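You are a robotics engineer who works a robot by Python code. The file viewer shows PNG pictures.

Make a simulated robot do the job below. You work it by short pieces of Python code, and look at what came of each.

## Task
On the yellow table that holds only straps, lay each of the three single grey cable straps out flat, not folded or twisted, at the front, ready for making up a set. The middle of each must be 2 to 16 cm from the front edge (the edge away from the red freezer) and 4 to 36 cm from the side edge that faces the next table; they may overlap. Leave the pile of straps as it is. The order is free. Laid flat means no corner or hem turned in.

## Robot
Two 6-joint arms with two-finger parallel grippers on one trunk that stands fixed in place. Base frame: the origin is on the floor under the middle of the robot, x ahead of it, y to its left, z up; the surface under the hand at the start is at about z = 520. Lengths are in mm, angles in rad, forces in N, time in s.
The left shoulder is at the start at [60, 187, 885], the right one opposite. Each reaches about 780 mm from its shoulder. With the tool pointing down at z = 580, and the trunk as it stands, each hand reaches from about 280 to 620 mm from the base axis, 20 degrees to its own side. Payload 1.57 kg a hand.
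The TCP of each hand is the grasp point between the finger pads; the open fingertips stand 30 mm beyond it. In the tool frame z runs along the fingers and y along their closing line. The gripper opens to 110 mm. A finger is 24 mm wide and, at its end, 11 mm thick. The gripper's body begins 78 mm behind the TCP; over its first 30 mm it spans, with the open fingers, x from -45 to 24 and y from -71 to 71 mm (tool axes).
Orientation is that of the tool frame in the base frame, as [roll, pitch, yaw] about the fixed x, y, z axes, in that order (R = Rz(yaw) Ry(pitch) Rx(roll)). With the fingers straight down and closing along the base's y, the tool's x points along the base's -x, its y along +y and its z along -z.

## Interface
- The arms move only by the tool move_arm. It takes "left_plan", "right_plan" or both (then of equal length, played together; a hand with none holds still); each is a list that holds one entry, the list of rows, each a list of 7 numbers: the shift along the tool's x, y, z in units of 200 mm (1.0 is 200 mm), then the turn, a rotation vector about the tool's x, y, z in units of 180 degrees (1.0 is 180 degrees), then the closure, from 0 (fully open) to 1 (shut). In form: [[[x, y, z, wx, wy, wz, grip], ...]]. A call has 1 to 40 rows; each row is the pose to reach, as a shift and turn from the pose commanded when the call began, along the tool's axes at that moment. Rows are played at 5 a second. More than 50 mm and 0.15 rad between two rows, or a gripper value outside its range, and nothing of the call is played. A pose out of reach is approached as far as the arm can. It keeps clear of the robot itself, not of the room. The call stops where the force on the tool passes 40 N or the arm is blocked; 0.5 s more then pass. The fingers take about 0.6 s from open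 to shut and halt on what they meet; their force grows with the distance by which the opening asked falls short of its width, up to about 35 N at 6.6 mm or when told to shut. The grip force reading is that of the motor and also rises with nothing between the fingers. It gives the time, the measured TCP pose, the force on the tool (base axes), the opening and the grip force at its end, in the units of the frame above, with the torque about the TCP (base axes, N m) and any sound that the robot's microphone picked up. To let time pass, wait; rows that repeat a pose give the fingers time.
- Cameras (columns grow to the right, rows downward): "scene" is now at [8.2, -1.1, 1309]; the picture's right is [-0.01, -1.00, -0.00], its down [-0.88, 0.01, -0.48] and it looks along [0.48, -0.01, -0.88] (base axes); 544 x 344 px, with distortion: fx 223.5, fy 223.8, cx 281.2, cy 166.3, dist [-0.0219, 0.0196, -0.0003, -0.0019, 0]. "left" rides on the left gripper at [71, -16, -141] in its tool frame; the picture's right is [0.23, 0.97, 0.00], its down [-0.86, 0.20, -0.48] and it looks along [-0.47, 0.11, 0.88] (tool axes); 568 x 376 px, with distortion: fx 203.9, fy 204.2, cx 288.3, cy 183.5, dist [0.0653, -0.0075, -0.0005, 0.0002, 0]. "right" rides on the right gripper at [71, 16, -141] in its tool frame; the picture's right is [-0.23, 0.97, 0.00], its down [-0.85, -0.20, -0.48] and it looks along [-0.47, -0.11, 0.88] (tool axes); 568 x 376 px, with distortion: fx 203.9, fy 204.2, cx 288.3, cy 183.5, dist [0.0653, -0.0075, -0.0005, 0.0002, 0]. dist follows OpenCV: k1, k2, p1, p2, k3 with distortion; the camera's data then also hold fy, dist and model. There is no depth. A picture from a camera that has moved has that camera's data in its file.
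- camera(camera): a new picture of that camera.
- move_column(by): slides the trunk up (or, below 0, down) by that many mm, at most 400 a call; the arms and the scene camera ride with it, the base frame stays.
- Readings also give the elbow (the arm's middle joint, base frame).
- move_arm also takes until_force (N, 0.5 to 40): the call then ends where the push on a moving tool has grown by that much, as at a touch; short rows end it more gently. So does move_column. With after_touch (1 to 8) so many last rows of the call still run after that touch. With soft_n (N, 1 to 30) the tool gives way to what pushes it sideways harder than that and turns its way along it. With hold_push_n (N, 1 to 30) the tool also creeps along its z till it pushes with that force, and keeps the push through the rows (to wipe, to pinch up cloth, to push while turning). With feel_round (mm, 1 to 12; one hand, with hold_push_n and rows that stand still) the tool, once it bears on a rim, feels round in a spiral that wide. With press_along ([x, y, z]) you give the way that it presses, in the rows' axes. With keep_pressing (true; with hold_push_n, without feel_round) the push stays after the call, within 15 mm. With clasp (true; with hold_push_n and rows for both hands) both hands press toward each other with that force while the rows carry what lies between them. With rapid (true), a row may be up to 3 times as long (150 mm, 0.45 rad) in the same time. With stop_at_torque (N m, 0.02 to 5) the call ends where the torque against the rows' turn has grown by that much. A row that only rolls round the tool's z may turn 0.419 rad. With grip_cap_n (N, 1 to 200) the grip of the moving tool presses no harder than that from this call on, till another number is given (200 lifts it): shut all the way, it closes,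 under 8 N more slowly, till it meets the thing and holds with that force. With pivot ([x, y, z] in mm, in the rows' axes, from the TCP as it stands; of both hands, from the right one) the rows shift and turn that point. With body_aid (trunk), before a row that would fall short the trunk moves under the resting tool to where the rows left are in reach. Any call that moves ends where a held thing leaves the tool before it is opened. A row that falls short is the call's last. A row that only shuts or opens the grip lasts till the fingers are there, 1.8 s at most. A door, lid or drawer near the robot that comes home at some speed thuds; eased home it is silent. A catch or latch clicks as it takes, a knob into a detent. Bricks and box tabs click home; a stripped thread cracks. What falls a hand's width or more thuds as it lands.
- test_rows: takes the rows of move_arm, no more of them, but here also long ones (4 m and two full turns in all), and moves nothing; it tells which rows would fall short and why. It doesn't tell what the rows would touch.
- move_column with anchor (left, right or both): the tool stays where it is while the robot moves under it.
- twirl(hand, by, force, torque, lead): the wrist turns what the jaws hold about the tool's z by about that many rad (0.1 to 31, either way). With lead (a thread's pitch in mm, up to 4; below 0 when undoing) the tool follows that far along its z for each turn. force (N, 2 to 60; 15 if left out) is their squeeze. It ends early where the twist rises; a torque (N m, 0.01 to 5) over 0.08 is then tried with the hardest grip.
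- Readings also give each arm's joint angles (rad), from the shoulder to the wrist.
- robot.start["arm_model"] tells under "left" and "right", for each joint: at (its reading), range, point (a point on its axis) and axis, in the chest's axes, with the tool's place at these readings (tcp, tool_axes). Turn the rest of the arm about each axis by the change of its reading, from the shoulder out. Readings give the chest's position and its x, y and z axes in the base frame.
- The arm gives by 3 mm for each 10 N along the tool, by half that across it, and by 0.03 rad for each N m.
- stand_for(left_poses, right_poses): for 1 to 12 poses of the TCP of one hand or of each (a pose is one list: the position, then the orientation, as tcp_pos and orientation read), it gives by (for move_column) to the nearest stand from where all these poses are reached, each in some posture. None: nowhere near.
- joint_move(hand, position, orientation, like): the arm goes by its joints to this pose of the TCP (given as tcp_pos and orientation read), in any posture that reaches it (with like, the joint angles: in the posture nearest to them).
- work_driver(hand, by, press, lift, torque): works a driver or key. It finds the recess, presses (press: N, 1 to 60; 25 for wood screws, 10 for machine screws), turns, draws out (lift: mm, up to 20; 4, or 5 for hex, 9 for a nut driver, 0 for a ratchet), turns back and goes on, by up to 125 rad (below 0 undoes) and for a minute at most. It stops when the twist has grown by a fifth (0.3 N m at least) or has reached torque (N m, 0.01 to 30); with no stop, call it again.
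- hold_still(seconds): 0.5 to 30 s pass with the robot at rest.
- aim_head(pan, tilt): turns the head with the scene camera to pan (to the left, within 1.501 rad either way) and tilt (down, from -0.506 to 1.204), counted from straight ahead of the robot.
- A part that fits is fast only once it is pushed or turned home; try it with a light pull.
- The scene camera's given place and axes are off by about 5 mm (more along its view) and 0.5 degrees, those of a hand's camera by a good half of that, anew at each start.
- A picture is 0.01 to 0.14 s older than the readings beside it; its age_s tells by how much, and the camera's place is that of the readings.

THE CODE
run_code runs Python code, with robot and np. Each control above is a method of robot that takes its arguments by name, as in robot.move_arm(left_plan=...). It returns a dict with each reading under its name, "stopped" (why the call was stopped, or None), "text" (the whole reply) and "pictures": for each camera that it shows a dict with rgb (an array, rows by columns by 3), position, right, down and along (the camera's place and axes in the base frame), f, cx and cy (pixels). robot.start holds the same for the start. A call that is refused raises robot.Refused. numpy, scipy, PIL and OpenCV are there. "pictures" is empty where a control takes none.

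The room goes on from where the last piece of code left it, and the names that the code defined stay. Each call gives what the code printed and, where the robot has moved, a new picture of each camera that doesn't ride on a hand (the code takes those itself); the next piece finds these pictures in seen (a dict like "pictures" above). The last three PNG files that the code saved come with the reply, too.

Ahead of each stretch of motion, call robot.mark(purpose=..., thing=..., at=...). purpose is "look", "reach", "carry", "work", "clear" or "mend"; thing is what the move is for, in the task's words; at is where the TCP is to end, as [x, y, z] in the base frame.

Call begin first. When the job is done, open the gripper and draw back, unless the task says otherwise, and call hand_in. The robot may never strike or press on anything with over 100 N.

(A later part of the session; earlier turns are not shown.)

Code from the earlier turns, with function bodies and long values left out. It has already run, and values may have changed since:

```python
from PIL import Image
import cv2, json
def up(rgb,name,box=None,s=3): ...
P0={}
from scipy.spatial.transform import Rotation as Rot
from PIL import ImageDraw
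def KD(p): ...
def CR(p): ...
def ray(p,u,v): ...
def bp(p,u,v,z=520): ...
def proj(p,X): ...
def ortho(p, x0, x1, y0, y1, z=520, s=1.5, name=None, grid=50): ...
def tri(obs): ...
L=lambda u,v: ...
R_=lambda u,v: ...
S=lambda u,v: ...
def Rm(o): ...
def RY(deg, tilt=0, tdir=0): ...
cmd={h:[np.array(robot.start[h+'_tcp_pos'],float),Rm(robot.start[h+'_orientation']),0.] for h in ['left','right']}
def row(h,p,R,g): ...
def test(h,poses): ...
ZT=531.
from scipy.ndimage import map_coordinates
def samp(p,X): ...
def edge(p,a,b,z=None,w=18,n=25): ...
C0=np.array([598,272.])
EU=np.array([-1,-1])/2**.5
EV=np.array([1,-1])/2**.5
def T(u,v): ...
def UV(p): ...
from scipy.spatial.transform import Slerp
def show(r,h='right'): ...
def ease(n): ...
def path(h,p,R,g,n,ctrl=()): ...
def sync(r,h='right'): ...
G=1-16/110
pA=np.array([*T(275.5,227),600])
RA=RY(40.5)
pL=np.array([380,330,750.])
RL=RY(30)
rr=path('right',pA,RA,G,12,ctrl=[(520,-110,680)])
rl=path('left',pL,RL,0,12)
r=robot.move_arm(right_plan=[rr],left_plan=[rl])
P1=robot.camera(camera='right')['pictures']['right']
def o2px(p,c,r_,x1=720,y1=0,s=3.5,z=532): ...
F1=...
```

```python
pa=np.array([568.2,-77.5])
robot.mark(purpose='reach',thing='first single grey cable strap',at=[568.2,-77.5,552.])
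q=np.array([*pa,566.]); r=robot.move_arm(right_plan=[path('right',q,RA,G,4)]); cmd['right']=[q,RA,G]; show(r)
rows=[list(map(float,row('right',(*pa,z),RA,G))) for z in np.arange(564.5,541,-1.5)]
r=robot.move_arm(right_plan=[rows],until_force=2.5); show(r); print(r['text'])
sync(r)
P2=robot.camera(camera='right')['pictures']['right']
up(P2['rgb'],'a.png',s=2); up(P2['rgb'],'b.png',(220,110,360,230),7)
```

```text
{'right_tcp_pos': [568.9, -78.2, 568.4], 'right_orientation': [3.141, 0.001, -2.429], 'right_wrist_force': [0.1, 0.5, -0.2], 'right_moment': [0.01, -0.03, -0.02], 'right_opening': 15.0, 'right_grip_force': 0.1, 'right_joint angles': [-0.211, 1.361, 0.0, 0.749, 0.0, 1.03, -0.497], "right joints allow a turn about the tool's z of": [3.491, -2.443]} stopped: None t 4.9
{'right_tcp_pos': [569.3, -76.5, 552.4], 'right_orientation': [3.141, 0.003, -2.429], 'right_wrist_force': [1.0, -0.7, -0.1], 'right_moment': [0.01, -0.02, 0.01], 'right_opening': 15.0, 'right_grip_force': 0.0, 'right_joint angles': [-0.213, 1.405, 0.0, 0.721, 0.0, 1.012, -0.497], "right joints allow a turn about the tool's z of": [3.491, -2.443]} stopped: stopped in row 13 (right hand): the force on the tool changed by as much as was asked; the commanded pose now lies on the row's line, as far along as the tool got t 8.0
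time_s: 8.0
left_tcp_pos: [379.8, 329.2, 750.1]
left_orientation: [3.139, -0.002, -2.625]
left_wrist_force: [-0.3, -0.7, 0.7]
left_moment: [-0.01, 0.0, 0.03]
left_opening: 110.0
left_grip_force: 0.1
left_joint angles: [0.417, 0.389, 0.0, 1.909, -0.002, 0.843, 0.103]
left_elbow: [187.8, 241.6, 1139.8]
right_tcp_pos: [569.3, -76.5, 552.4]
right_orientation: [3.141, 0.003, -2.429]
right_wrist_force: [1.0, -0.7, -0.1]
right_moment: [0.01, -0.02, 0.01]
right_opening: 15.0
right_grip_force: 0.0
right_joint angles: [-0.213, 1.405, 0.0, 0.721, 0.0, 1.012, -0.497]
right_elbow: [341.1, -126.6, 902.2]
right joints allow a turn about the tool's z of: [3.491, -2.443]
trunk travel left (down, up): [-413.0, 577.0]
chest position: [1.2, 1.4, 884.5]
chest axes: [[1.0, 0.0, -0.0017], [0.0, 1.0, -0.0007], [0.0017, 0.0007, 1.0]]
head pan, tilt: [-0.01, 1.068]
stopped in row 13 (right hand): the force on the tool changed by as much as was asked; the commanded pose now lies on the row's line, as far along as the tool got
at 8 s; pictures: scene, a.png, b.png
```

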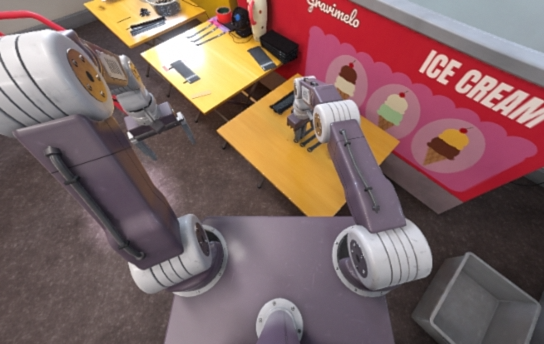

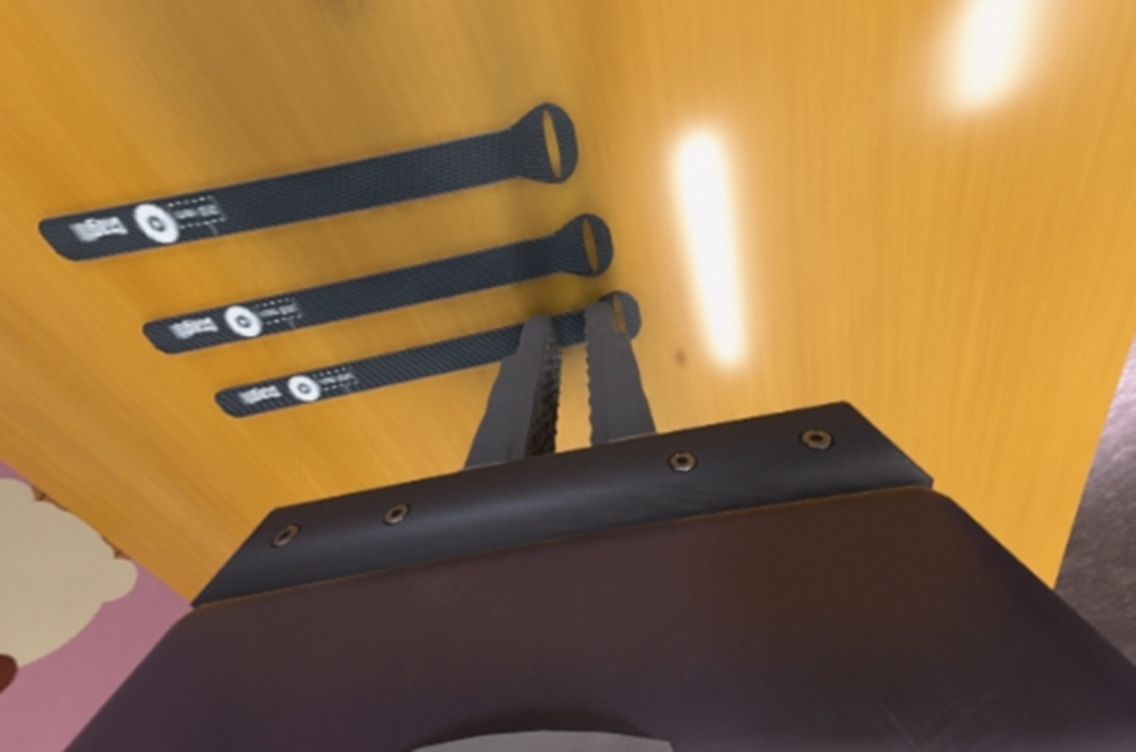

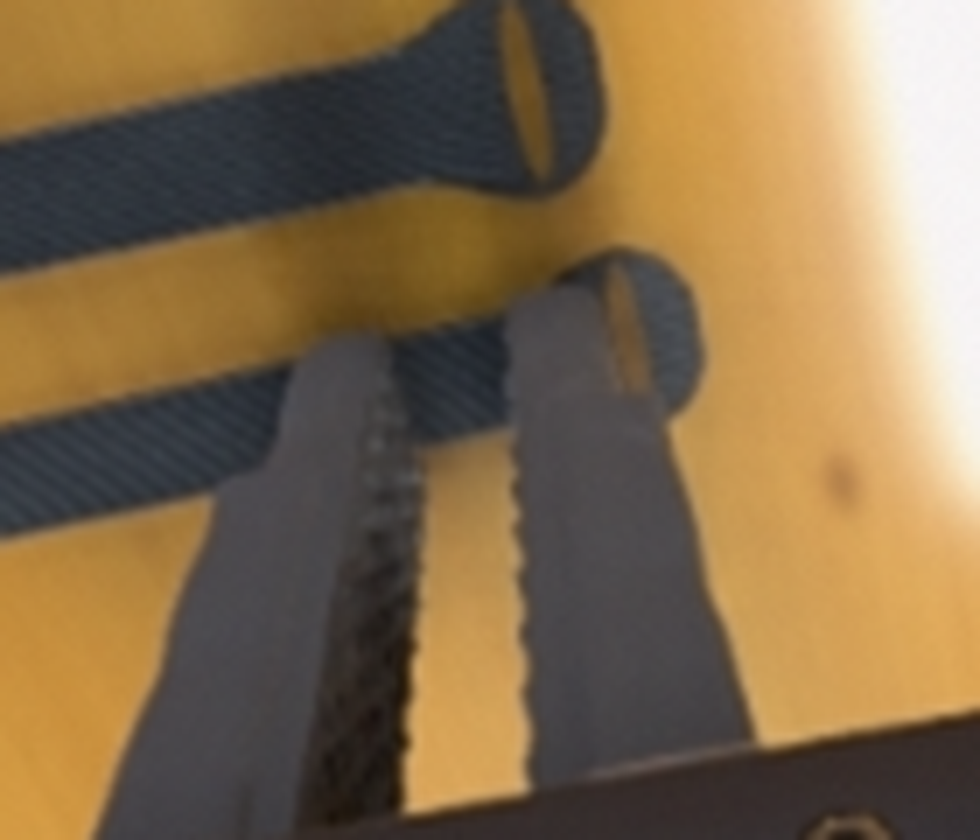

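```python
ZT=521.; C0=np.array([607,281.])
print(UV(pa))
cmd['right']=[np.array([*pa,552.]),RA,G]
endA=T(236,48); print(endA)
robot.mark(purpose='carry',thing='first single grey cable strap',at=[float(endA[0]),float(endA[1]),552.])
d=(endA-pa)/np.linalg.norm(endA-pa)
rows=[list(map(float,row('right',(*(pa+d*s),552.),RA,G))) for s in [0,0,2,7,15,24,32]]
r=robot.move_arm(right_plan=[rows],hold_push_n=3.5); show(r)
cmd['right'][0]=np.array([*(pa+d*32),552.])
P3=robot.camera(camera='right')['pictures']['right']
up(P3['rgb'],'a.png',s=2); up(P3['rgb'],'b.png',(220,110,360,230),7)
```

```text
[280.93352417 226.06203795]
[474.06392514  80.18167414]
{'right_tcp_pos': [552.6, -50.7, 551.4], 'right_orientation': [-3.137, 0.002, -2.43], 'right_wrist_force': [0.5, -0.8, 3.9], 'right_moment': [-0.03, 0.0, -0.02], 'right_opening': 15.0, 'right_grip_force': 0.1, 'right_joint angles': [-0.272, 1.349, 0.0, 0.845, -0.002, 0.942, -0.436], "right joints allow a turn about the tool's z of": [3.316, -2.443]} stopped: None t 9.8
at 10 s; pictures: scene, a.png, b.png
```

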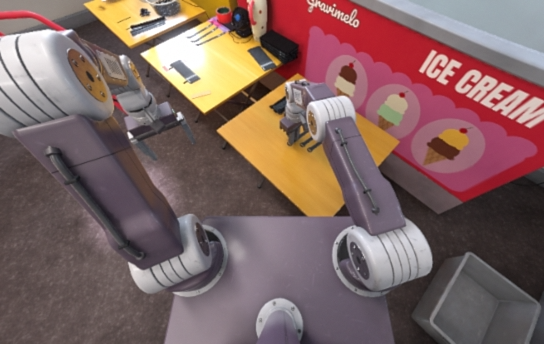

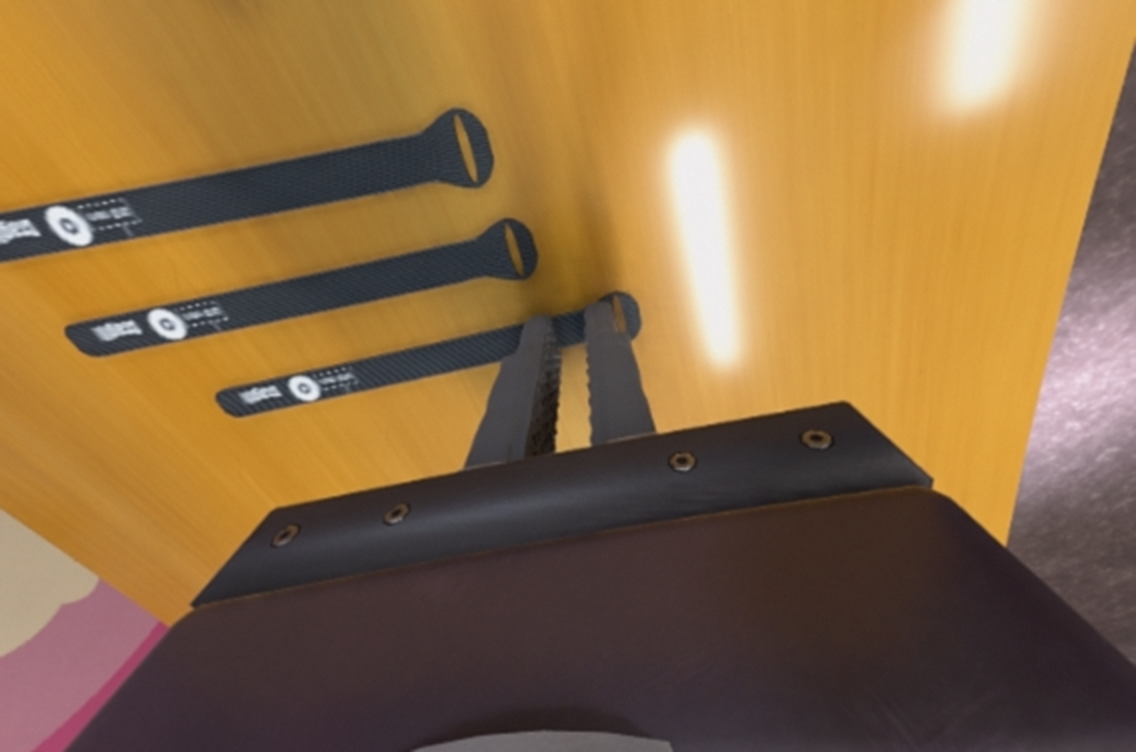

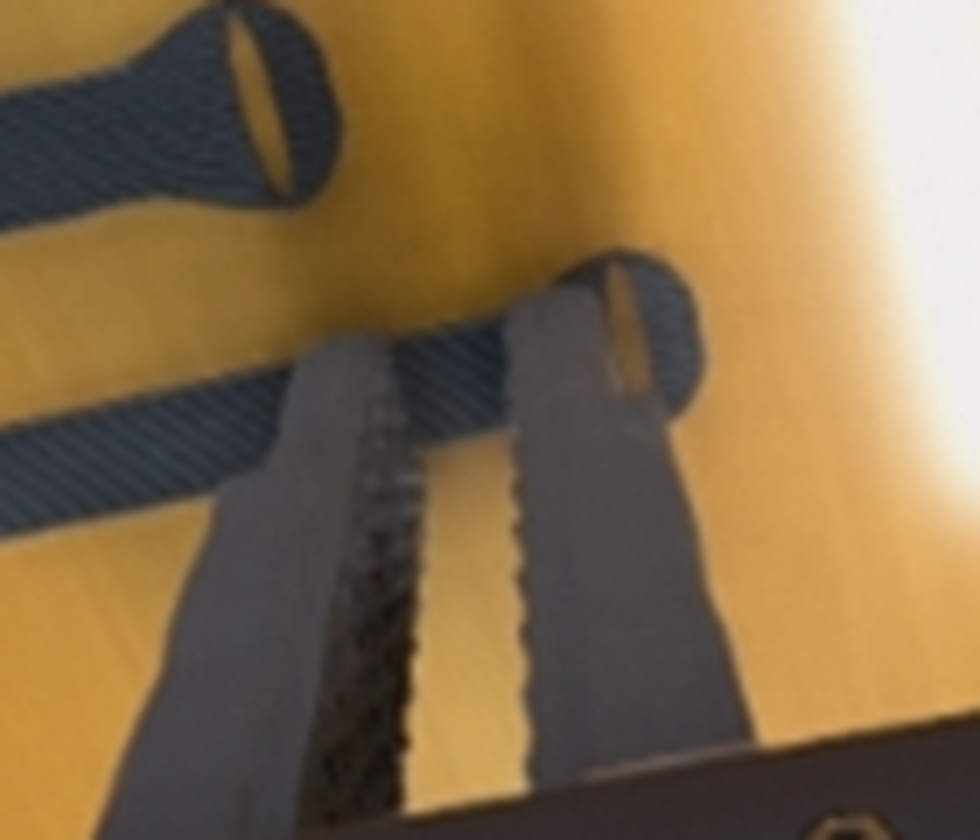

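```python
q=np.array([*endA,552.])
r=robot.move_arm(right_plan=[path('right',q,RA,G,13)],hold_push_n=3.5); show(r)
cmd['right'][0]=q
def orthoT(p,name,u0=150,u1=420,v0=-30,v1=430,s=2.6,z=521.5):
    # columns: v, rows: u
    U,V=np.meshgrid(np.arange(u0,u1,1/s),np.arange(v0,v1,1/s),indexing='ij')
    X=C0+U.reshape(-1,1)*EU+V.reshape(-1,1)*EV
    uv=proj(p,np.c_[X,np.full(len(X),z)]).reshape(*U.shape,2).astype(np.float32)
    im=Image.fromarray(cv2.remap(p['rgb'],uv[...,0],uv[...,1],cv2.INTER_CUBIC)); d=ImageDraw.Draw(im,'RGBA')
    for u in range(0,700,50): d.line([(0,(u-u0)*s),(im.width,(u-u0)*s)],fill=(0,255,255,80)); d.text((2,(u-u0)*s),str(u))
    for v in range(0,700,50): d.line([((v-v0)*s,0),((v-v0)*s,im.height)],fill=(0,255,255,80)); d.text(((v-v0)*s+2,12),str(v))
    d.rectangle([(20-v0)*s,(40-u0)*s,(160-v0)*s,(360-u0)*s],outline=(255,0,0,255))
    im.save(name)
P4=robot.camera(camera='right')['pictures']['right']
up(P4['rgb'],'a.png',s=2); orthoT(P4,'b.png'); orthoT(P2,'c.png')
```

```text
{'right_tcp_pos': [475.3, 80.8, 551.8], 'right_orientation': [-3.139, 0.002, -2.43], 'right_wrist_force': [0.5, -1.4, 4.9], 'right_moment': [-0.05, 0.03, 0.0], 'right_opening': 15.0, 'right_grip_force': 0.1, 'right_joint angles': [-0.574, 1.271, 0.0, 1.03, -0.002, 0.838, -0.134], "right joints allow a turn about the tool's z of": [3.142, -2.793]} stopped: None t 12.8
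at 13 s; pictures: scene, a.png, b.png, c.png
```

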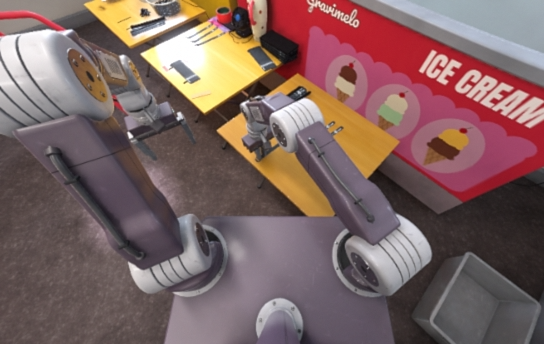

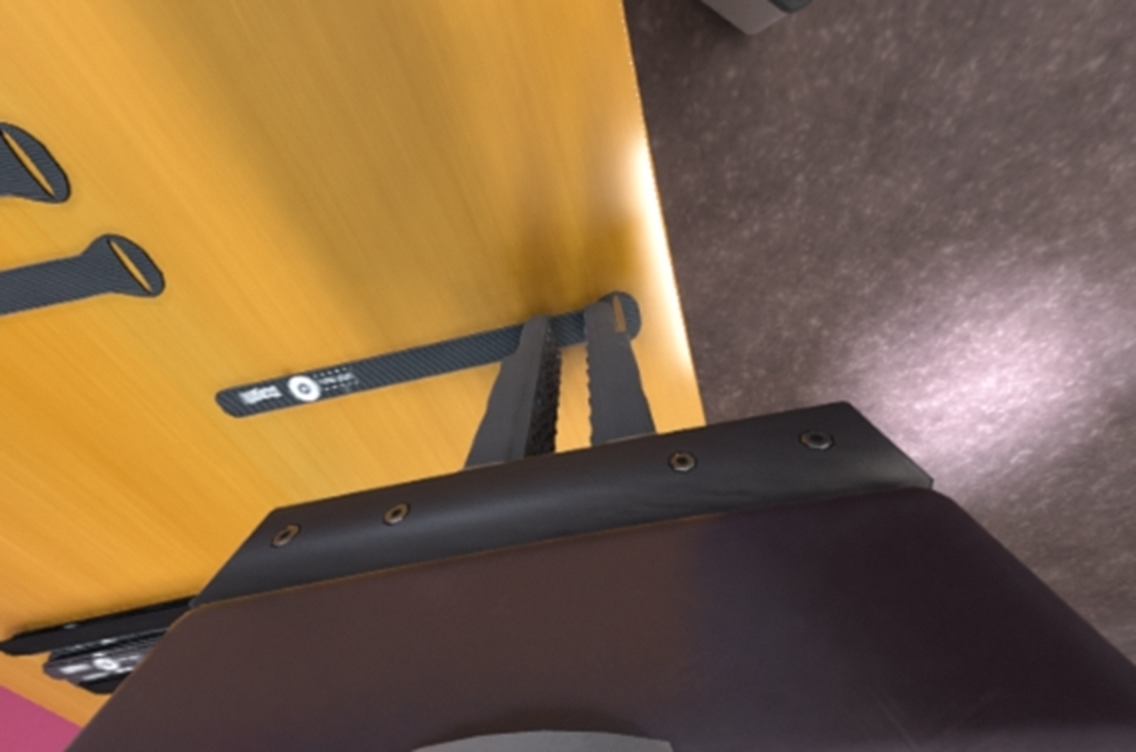

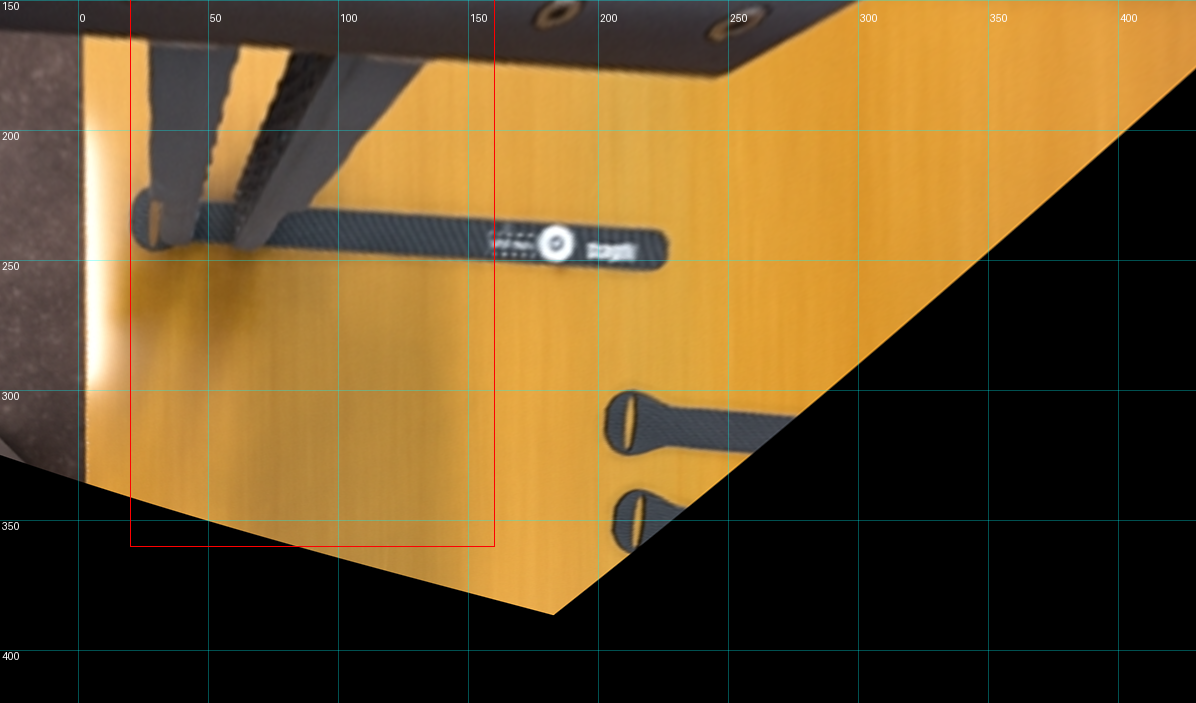

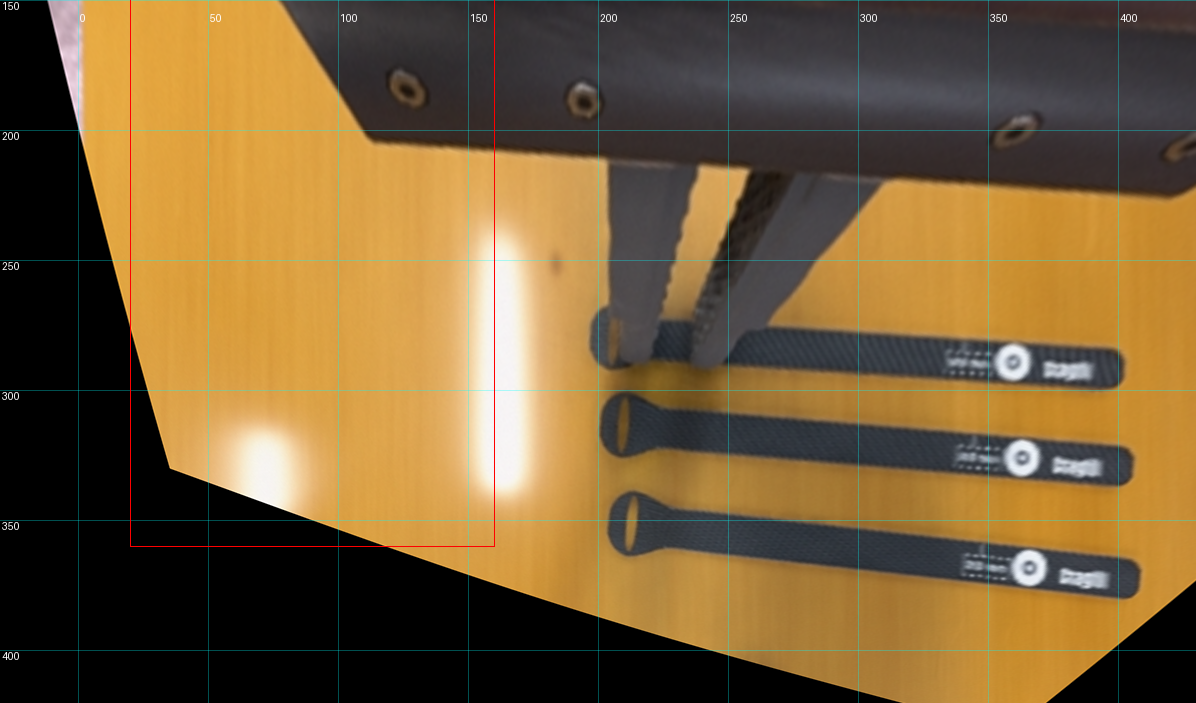

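```python
def hop(p,R,thing):
    robot.mark(purpose='reach',thing=thing,at=[float(p[0]),float(p[1]),552.])
    a=cmd['right'][0]; q=np.array([*p,555.])
    rows=path('right',q,R,G,11,ctrl=[a+[0,0,30],a+[0,0,45],q+[0,0,42],q+[0,0,22]])
    r=robot.move_arm(right_plan=[rows]); cmd['right']=[q,R,G]; show(r); return r
cmd['right'][0][2]=550.5
pb=T(315.5,230.5); RB=RY(40)
r=hop(pb,RB,'second single grey cable strap'); print(pb)
P5=robot.camera(camera='right')['pictures']['right']
up(P5['rgb'],'a.png',s=2); orthoT(P5,'b.png')
```

```text
Traceback (most recent call last):
  File "code12", line 9, in <module>
    r=hop(pb,RB,'second single grey cable strap'); print(pb)
  File "code12", line 6, in hop
    r=robot.move_arm(right_plan=[rows]); cmd['right']=[q,R,G]; show(r); return r
Refused: row 6 steps farther than a row can; nothing moved
at 13 s; pictures: scene
```

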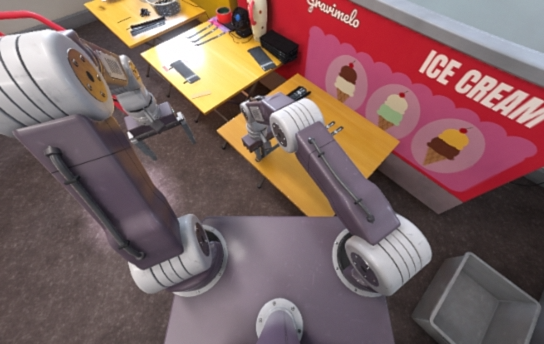

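```python
def path(h,p,R,g,n,ctrl=()):
    p0,Rc,g0=cmd[h]; P=[p0,*[np.array(c,float) for c in ctrl],np.array(p,float)]
    sl=Slerp([0,1],Rot.from_matrix([Rc,R])); rows=[]
    t=np.linspace(0,1,400)[:,None]; Q=[x[None,:] for x in P]
    while len(Q)>1: Q=[a*(1-t)+b*t for a,b in zip(Q,Q[1:])]
    Q=Q[0]; Ls=np.r_[0,np.cumsum(np.linalg.norm(np.diff(Q,axis=0),axis=1))]; Ls/=Ls[-1]
    for s in ease(n):
        x=[np.interp(s,Ls,Q[:,k]) for k in range(3)]
        rows.append(list(map(float,row(h,x,sl(min(s,1)).as_matrix(),g0+(g-g0)*s))))
    return rows
r=hop(pb,RB,'second single grey cable strap'); print(pb)
P5=robot.camera(camera='right')['pictures']['right']
up(P5['rgb'],'a.png',s=2); orthoT(P5,'b.png')
```

```text
{'right_tcp_pos': [547.4, -105.4, 554.7], 'right_orientation': [-3.14, -0.002, -2.439], 'right_wrist_force': [-0.8, -0.3, -0.4], 'right_moment': [-0.01, 0.04, 0.0], 'right_opening': 15.0, 'right_grip_force': 0.0, 'right_joint angles': [-0.168, 1.262, 0.0, 1.035, -0.002, 0.843, -0.534], "right joints allow a turn about the tool's z of": [3.491, -2.443]} stopped: None t 15.4
[ 546.8959236  -105.08030253]
at 15 s; pictures: scene, a.png, b.png
```

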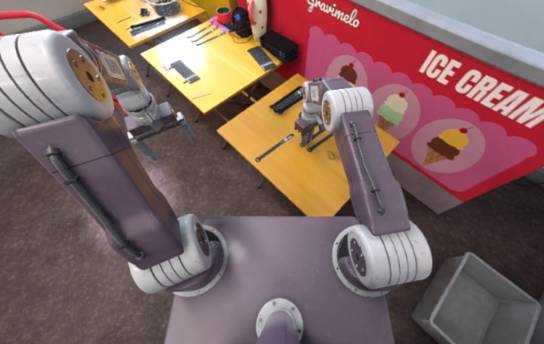

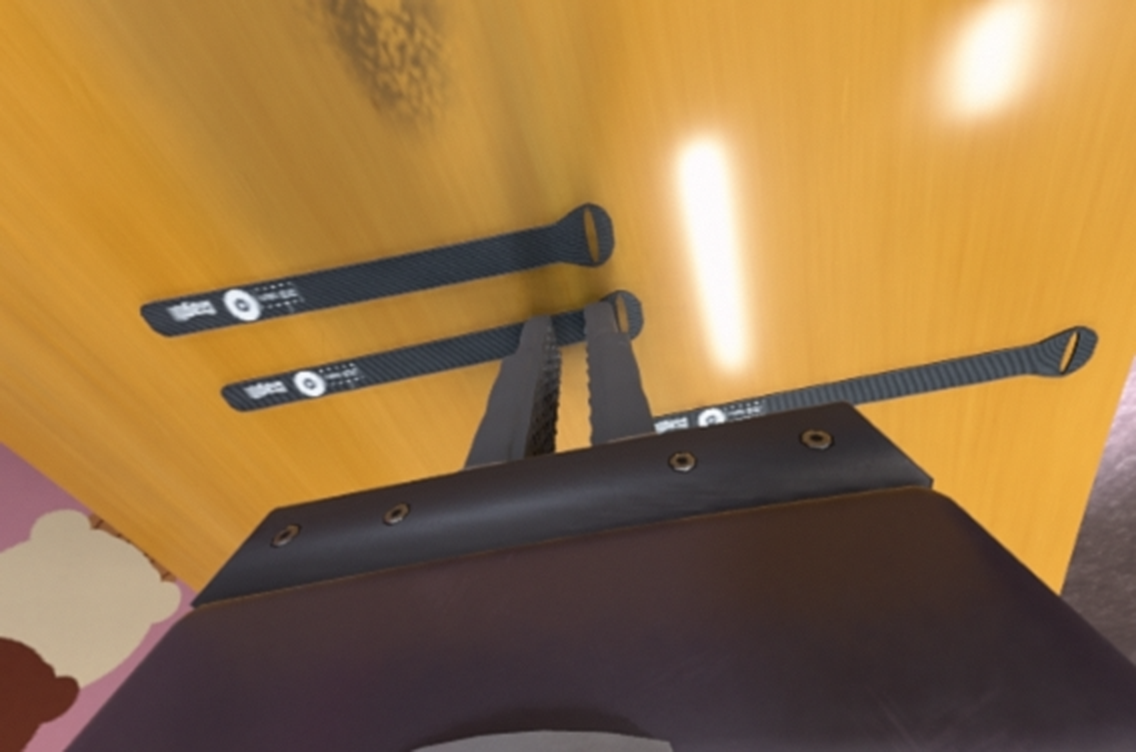

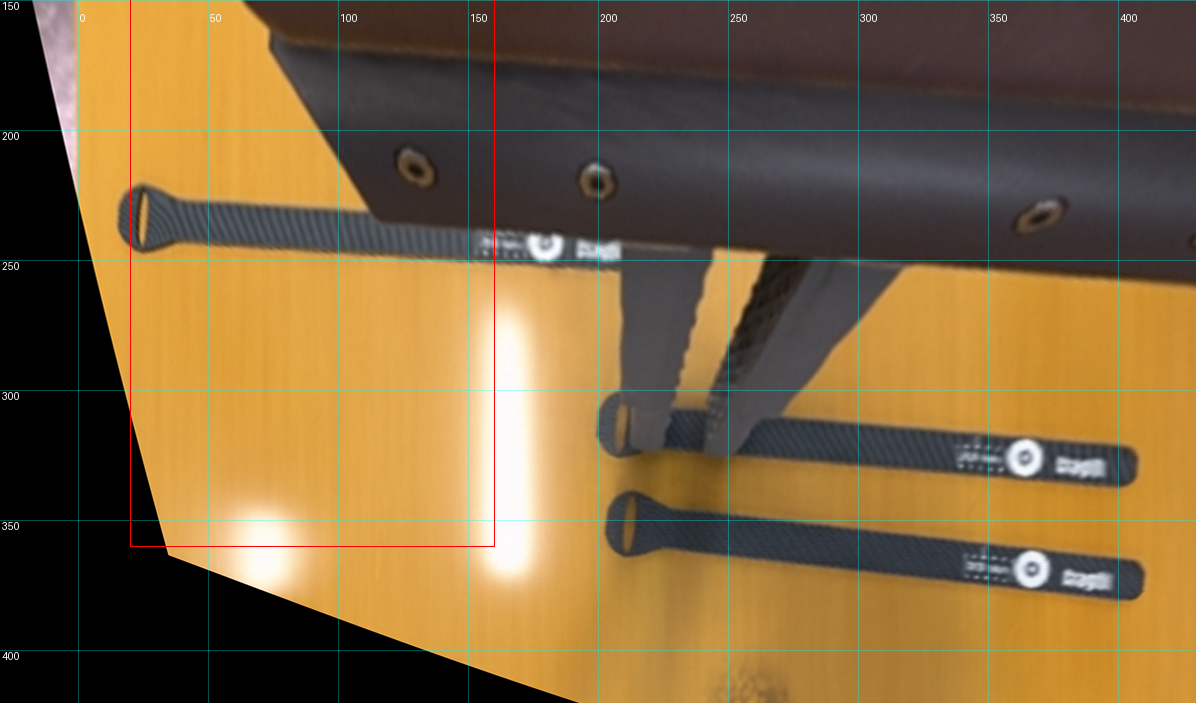

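```python
def slide(end,R,thing):
    robot.mark(purpose='carry',thing=thing,at=[float(end[0]),float(end[1]),552.])
    q=np.array([*end,cmd['right'][0][2]])
    rows=[[0,0,0,0,0,0,G]]*4+path('right',q,R,G,15)
    r=robot.move_arm(right_plan=[rows],hold_push_n=3.5); show(r)
    q[2]=r['right_tcp_pos'][2]-1.3; cmd['right']=[q,R,G]; return r
r=slide(T(274,49),RY(41),'second single grey cable strap')
P6=robot.camera(camera='right')['pictures']['right']
up(P6['rgb'],'a.png',s=2); orthoT(P6,'b.png')
```

```text
{'right_tcp_pos': [447.7, 52.5, 551.9], 'right_orientation': [-3.135, -0.002, -2.432], 'right_wrist_force': [0.5, -0.2, 2.8], 'right_moment': [0.0, -0.02, 0.01], 'right_opening': 15.0, 'right_grip_force': 0.1, 'right_joint angles': [-0.557, 1.147, 0.0, 1.33, -0.009, 0.663, -0.147], "right joints allow a turn about the tool's z of": [3.142, -2.793]} stopped: None t 19.6
at 20 s; pictures: scene, a.png, b.png
```

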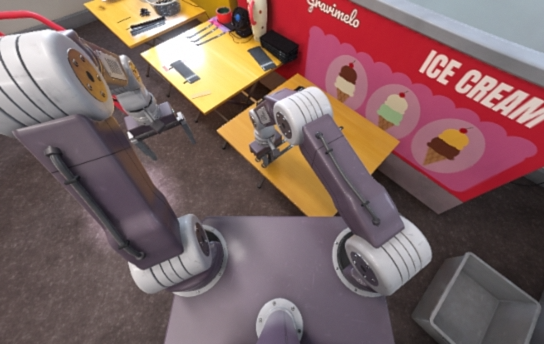

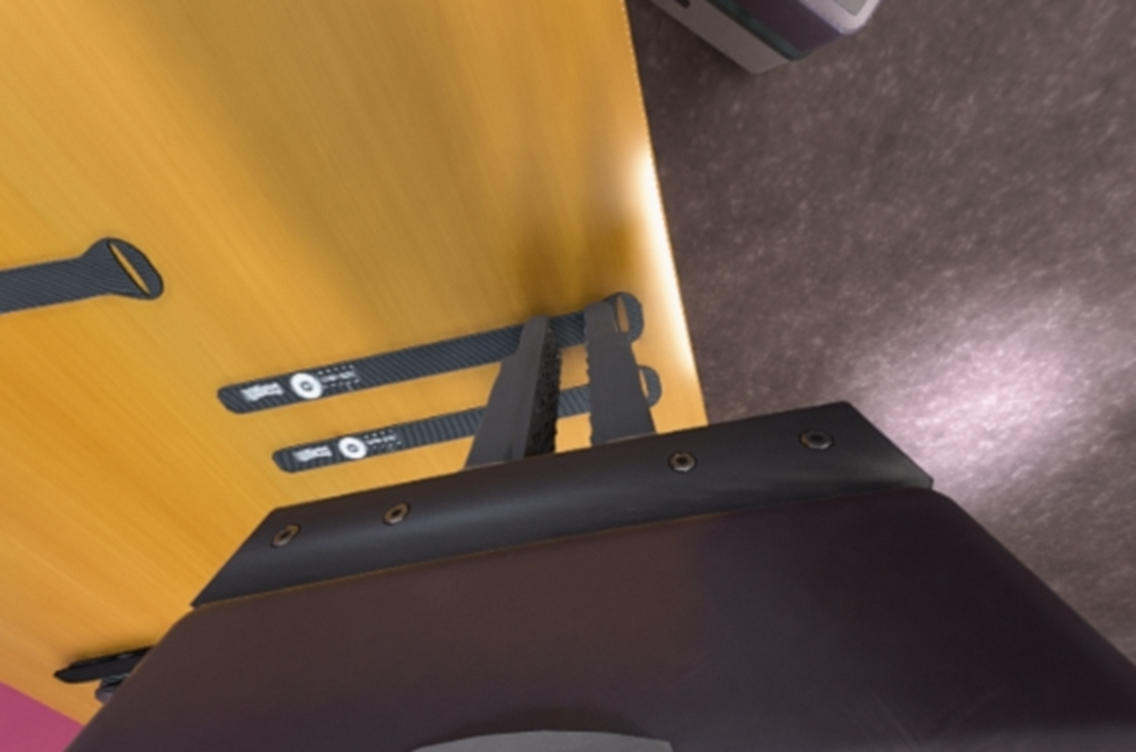

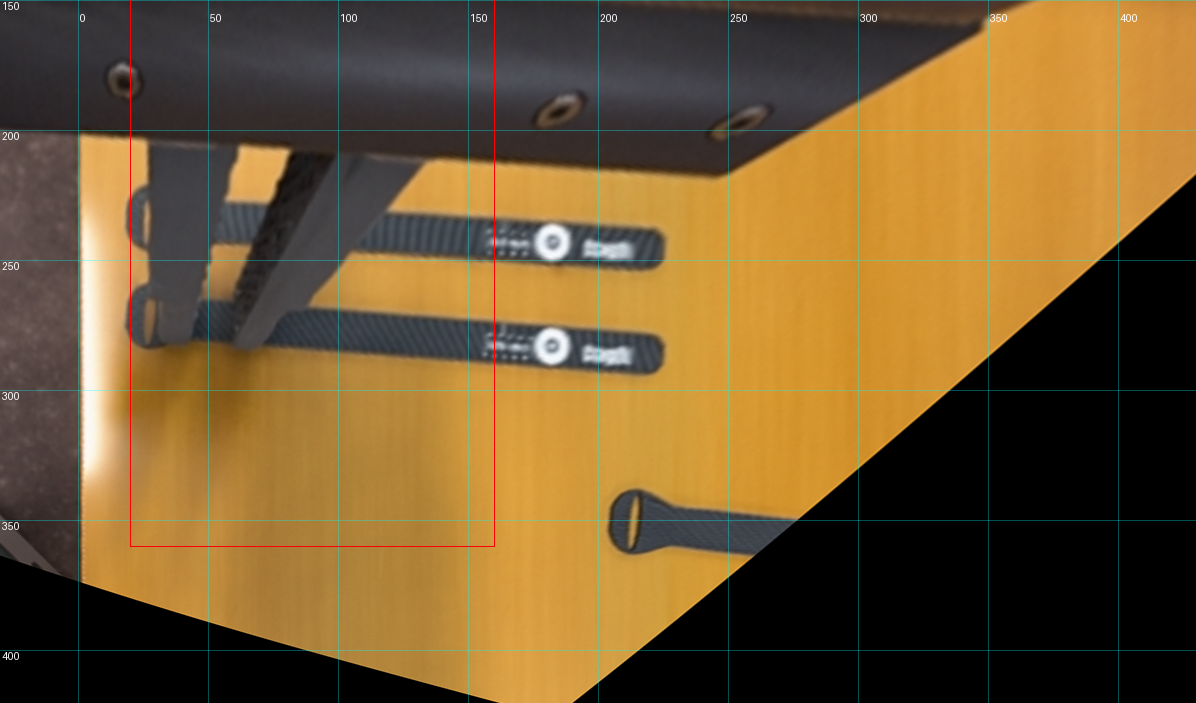

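```python
pc=T(354.5,233.5); RC=RY(38.7)
r=hop(pc,RC,'third single grey cable strap'); print(pc)
P7=robot.camera(camera='right')['pictures']['right']
up(P7['rgb'],'a.png',s=2); orthoT(P7,'b.png')
```

```text
{'right_tcp_pos': [521.3, -133.6, 553.8], 'right_orientation': [3.139, 0.001, -2.47], 'right_wrist_force': [0.6, 0.8, 0.4], 'right_moment': [-0.04, 0.0, 0.01], 'right_opening': 15.0, 'right_grip_force': 0.1, 'right_joint angles': [-0.113, 1.162, 0.0, 1.274, 0.002, 0.703, -0.56], "right joints allow a turn about the tool's z of": [3.491, -2.443]} stopped: None t 22.3
[ 521.44007948 -134.77878734]
at 22 s; pictures: scene, a.png, b.png
```

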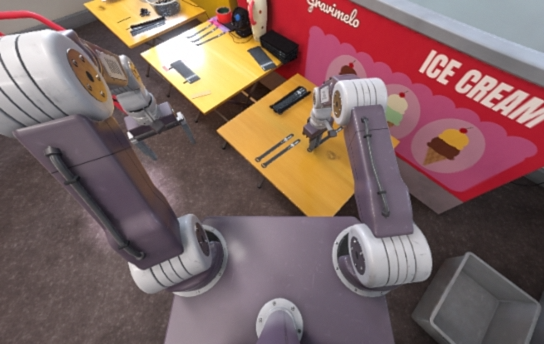

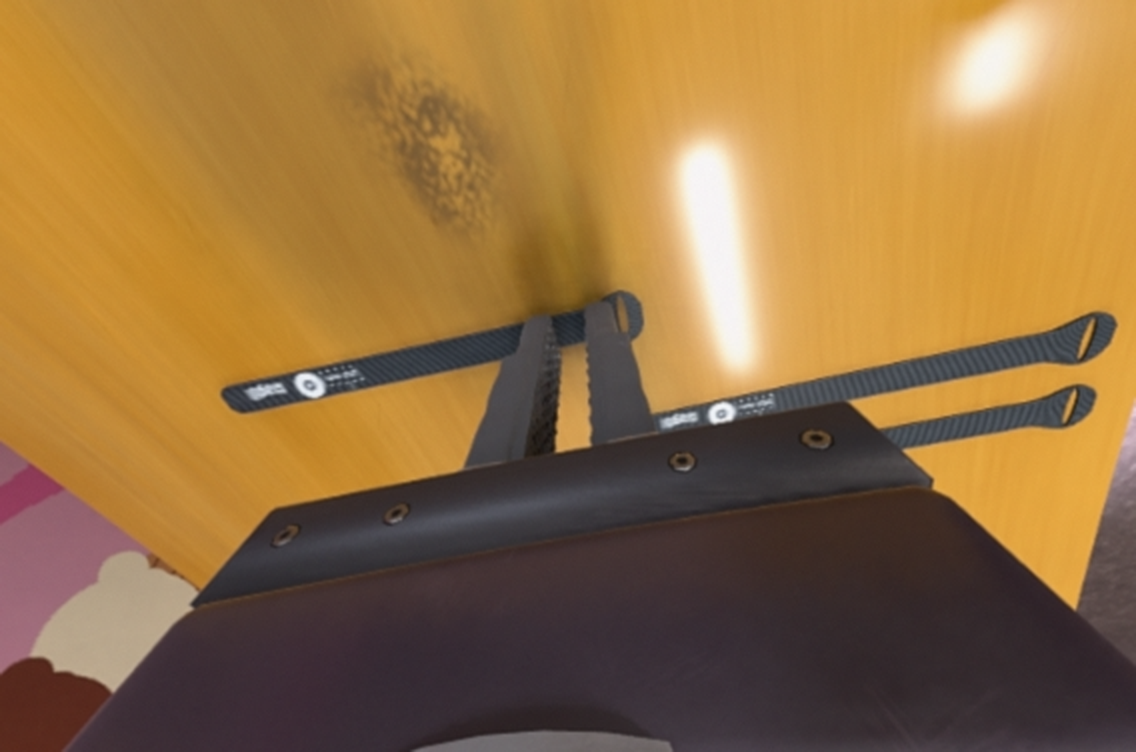

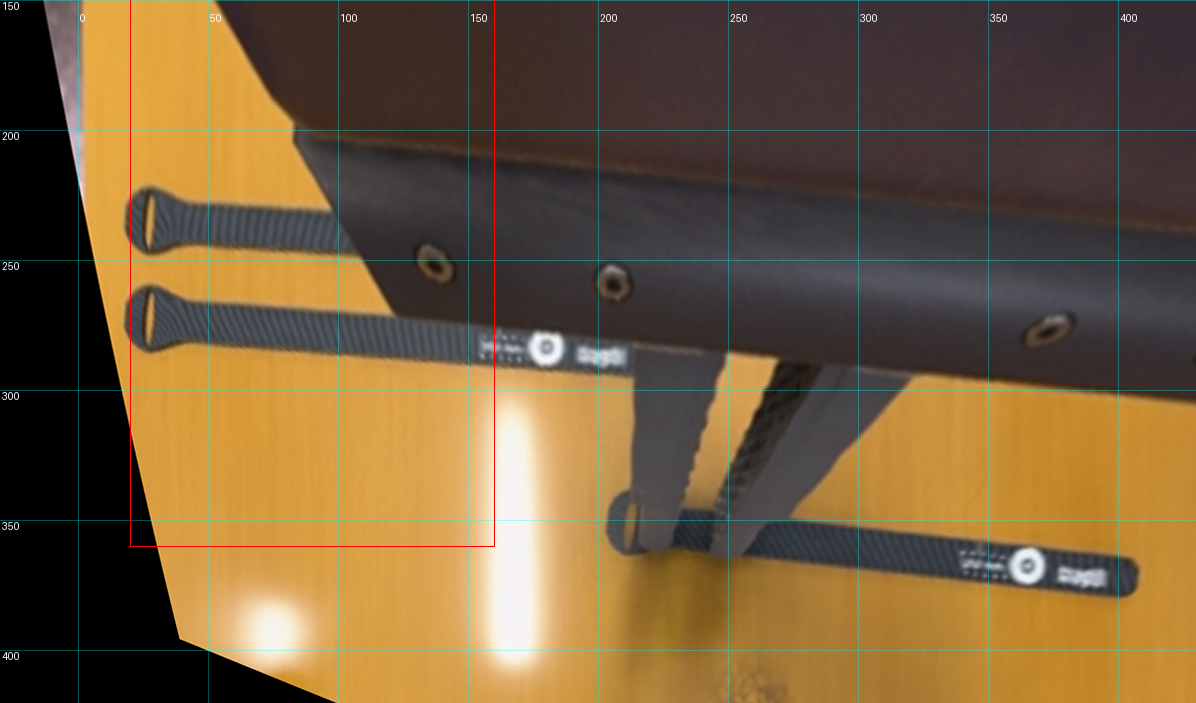

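```python
r=slide(T(312,49),RY(41),'third single grey cable strap')
P8=robot.camera(camera='right')['pictures']['right']
up(P8['rgb'],'a.png',s=2); orthoT(P8,'b.png')
```

```text
{'right_tcp_pos': [421.7, 24.3, 551.1], 'right_orientation': [-3.136, 0.0, -2.424], 'right_wrist_force': [-0.5, -1.2, 2.5], 'right_moment': [-0.01, -0.02, 0.0], 'right_opening': 14.9, 'right_grip_force': 0.0, 'right_joint angles': [-0.536, 1.054, 0.0, 1.571, -0.01, 0.513, -0.173], "right joints allow a turn about the tool's z of": [3.142, -2.793]} stopped: None t 26.7
at 27 s; pictures: scene, a.png, b.png
```

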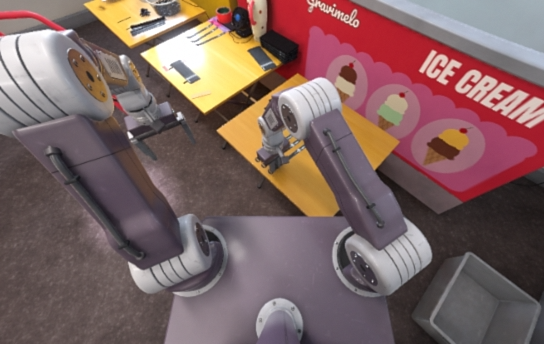

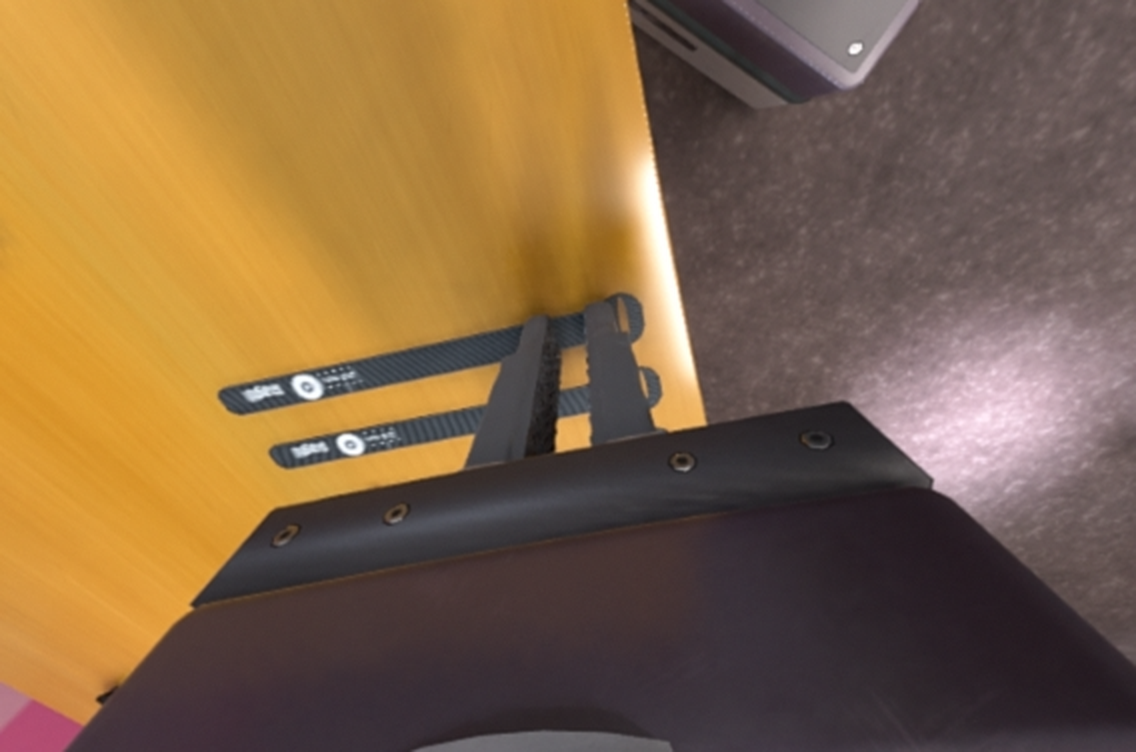

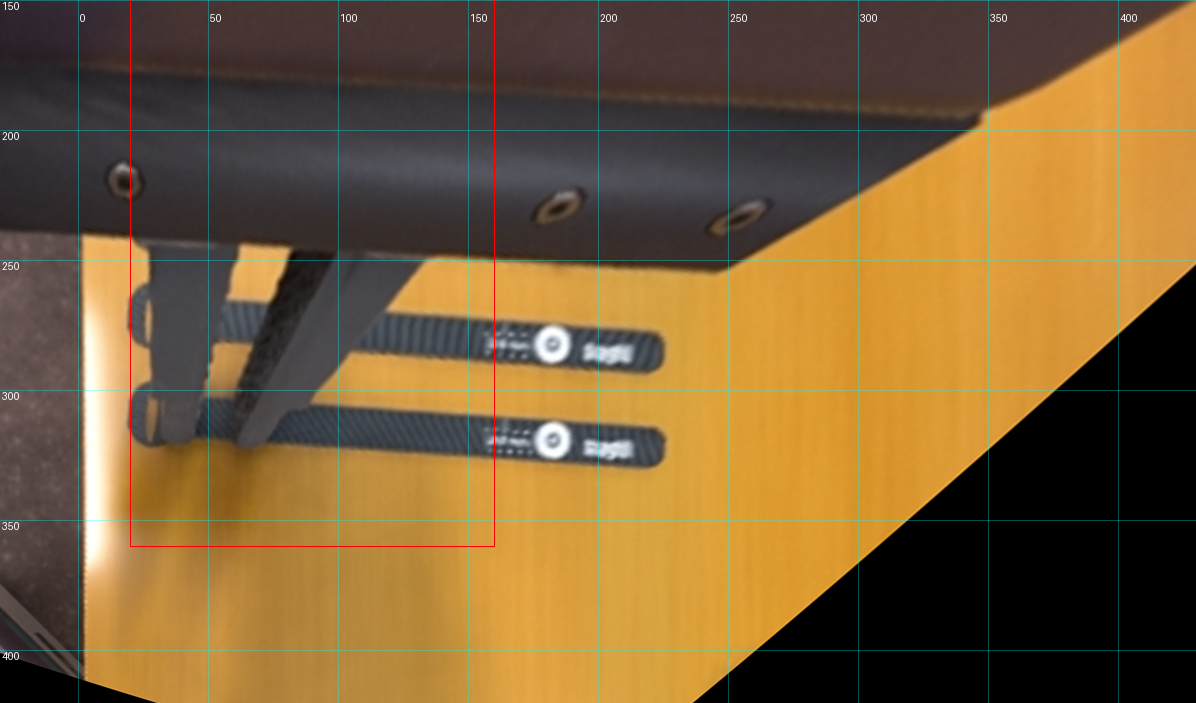

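```python
q=np.array([440,-140,750.]); a=cmd['right'][0]
rows=path('right',q,RY(30),0,12,ctrl=[a+[0,0,70],a+[0,0,150]])
for i,rw in enumerate(rows): rw[6]=float(G*np.clip(1-(i-3)/6,0,1))
robot.mark(purpose='clear',thing='three single grey cable straps',at=q.tolist())
r=robot.move_arm(right_plan=[rows]); show(r); cmd['right']=[q,RY(30),0]
PF={c:robot.camera(camera=c)['pictures'][c] for c in ['scene','left','right']}
orthoT(PF['right'],'a.png',u0=-30,u1=420,v0=-30,v1=350,s=2.3); orthoT(PF['scene'],'b.png',u0=-30,u1=420,v0=-30,v1=550,s=1.8)
box=(200,60,410,220)
im=Image.new('RGB',(1680,640))
for i,p in enumerate([P0['scene'],PF['scene']]): im.paste(Image.fromarray(p['rgb']).crop(box).resize((840,640),Image.LANCZOS),(840*i,0))
im.save('c.png')
```

```text
{'right_tcp_pos': [438.6, -138.4, 749.8], 'right_orientation': [-3.139, 0.002, -2.616], 'right_wrist_force': [0.1, -0.2, 0.3], 'right_moment': [0.01, -0.01, -0.02], 'right_opening': 109.9, 'right_grip_force': 0.0, 'right_joint angles': [-0.124, 0.482, 0.0, 1.754, -0.003, 0.902, -0.4], "right joints allow a turn about the tool's z of": [3.316, -2.618]} stopped: None t 29.3
at 29 s; pictures: scene, a.png, b.png, c.png
```

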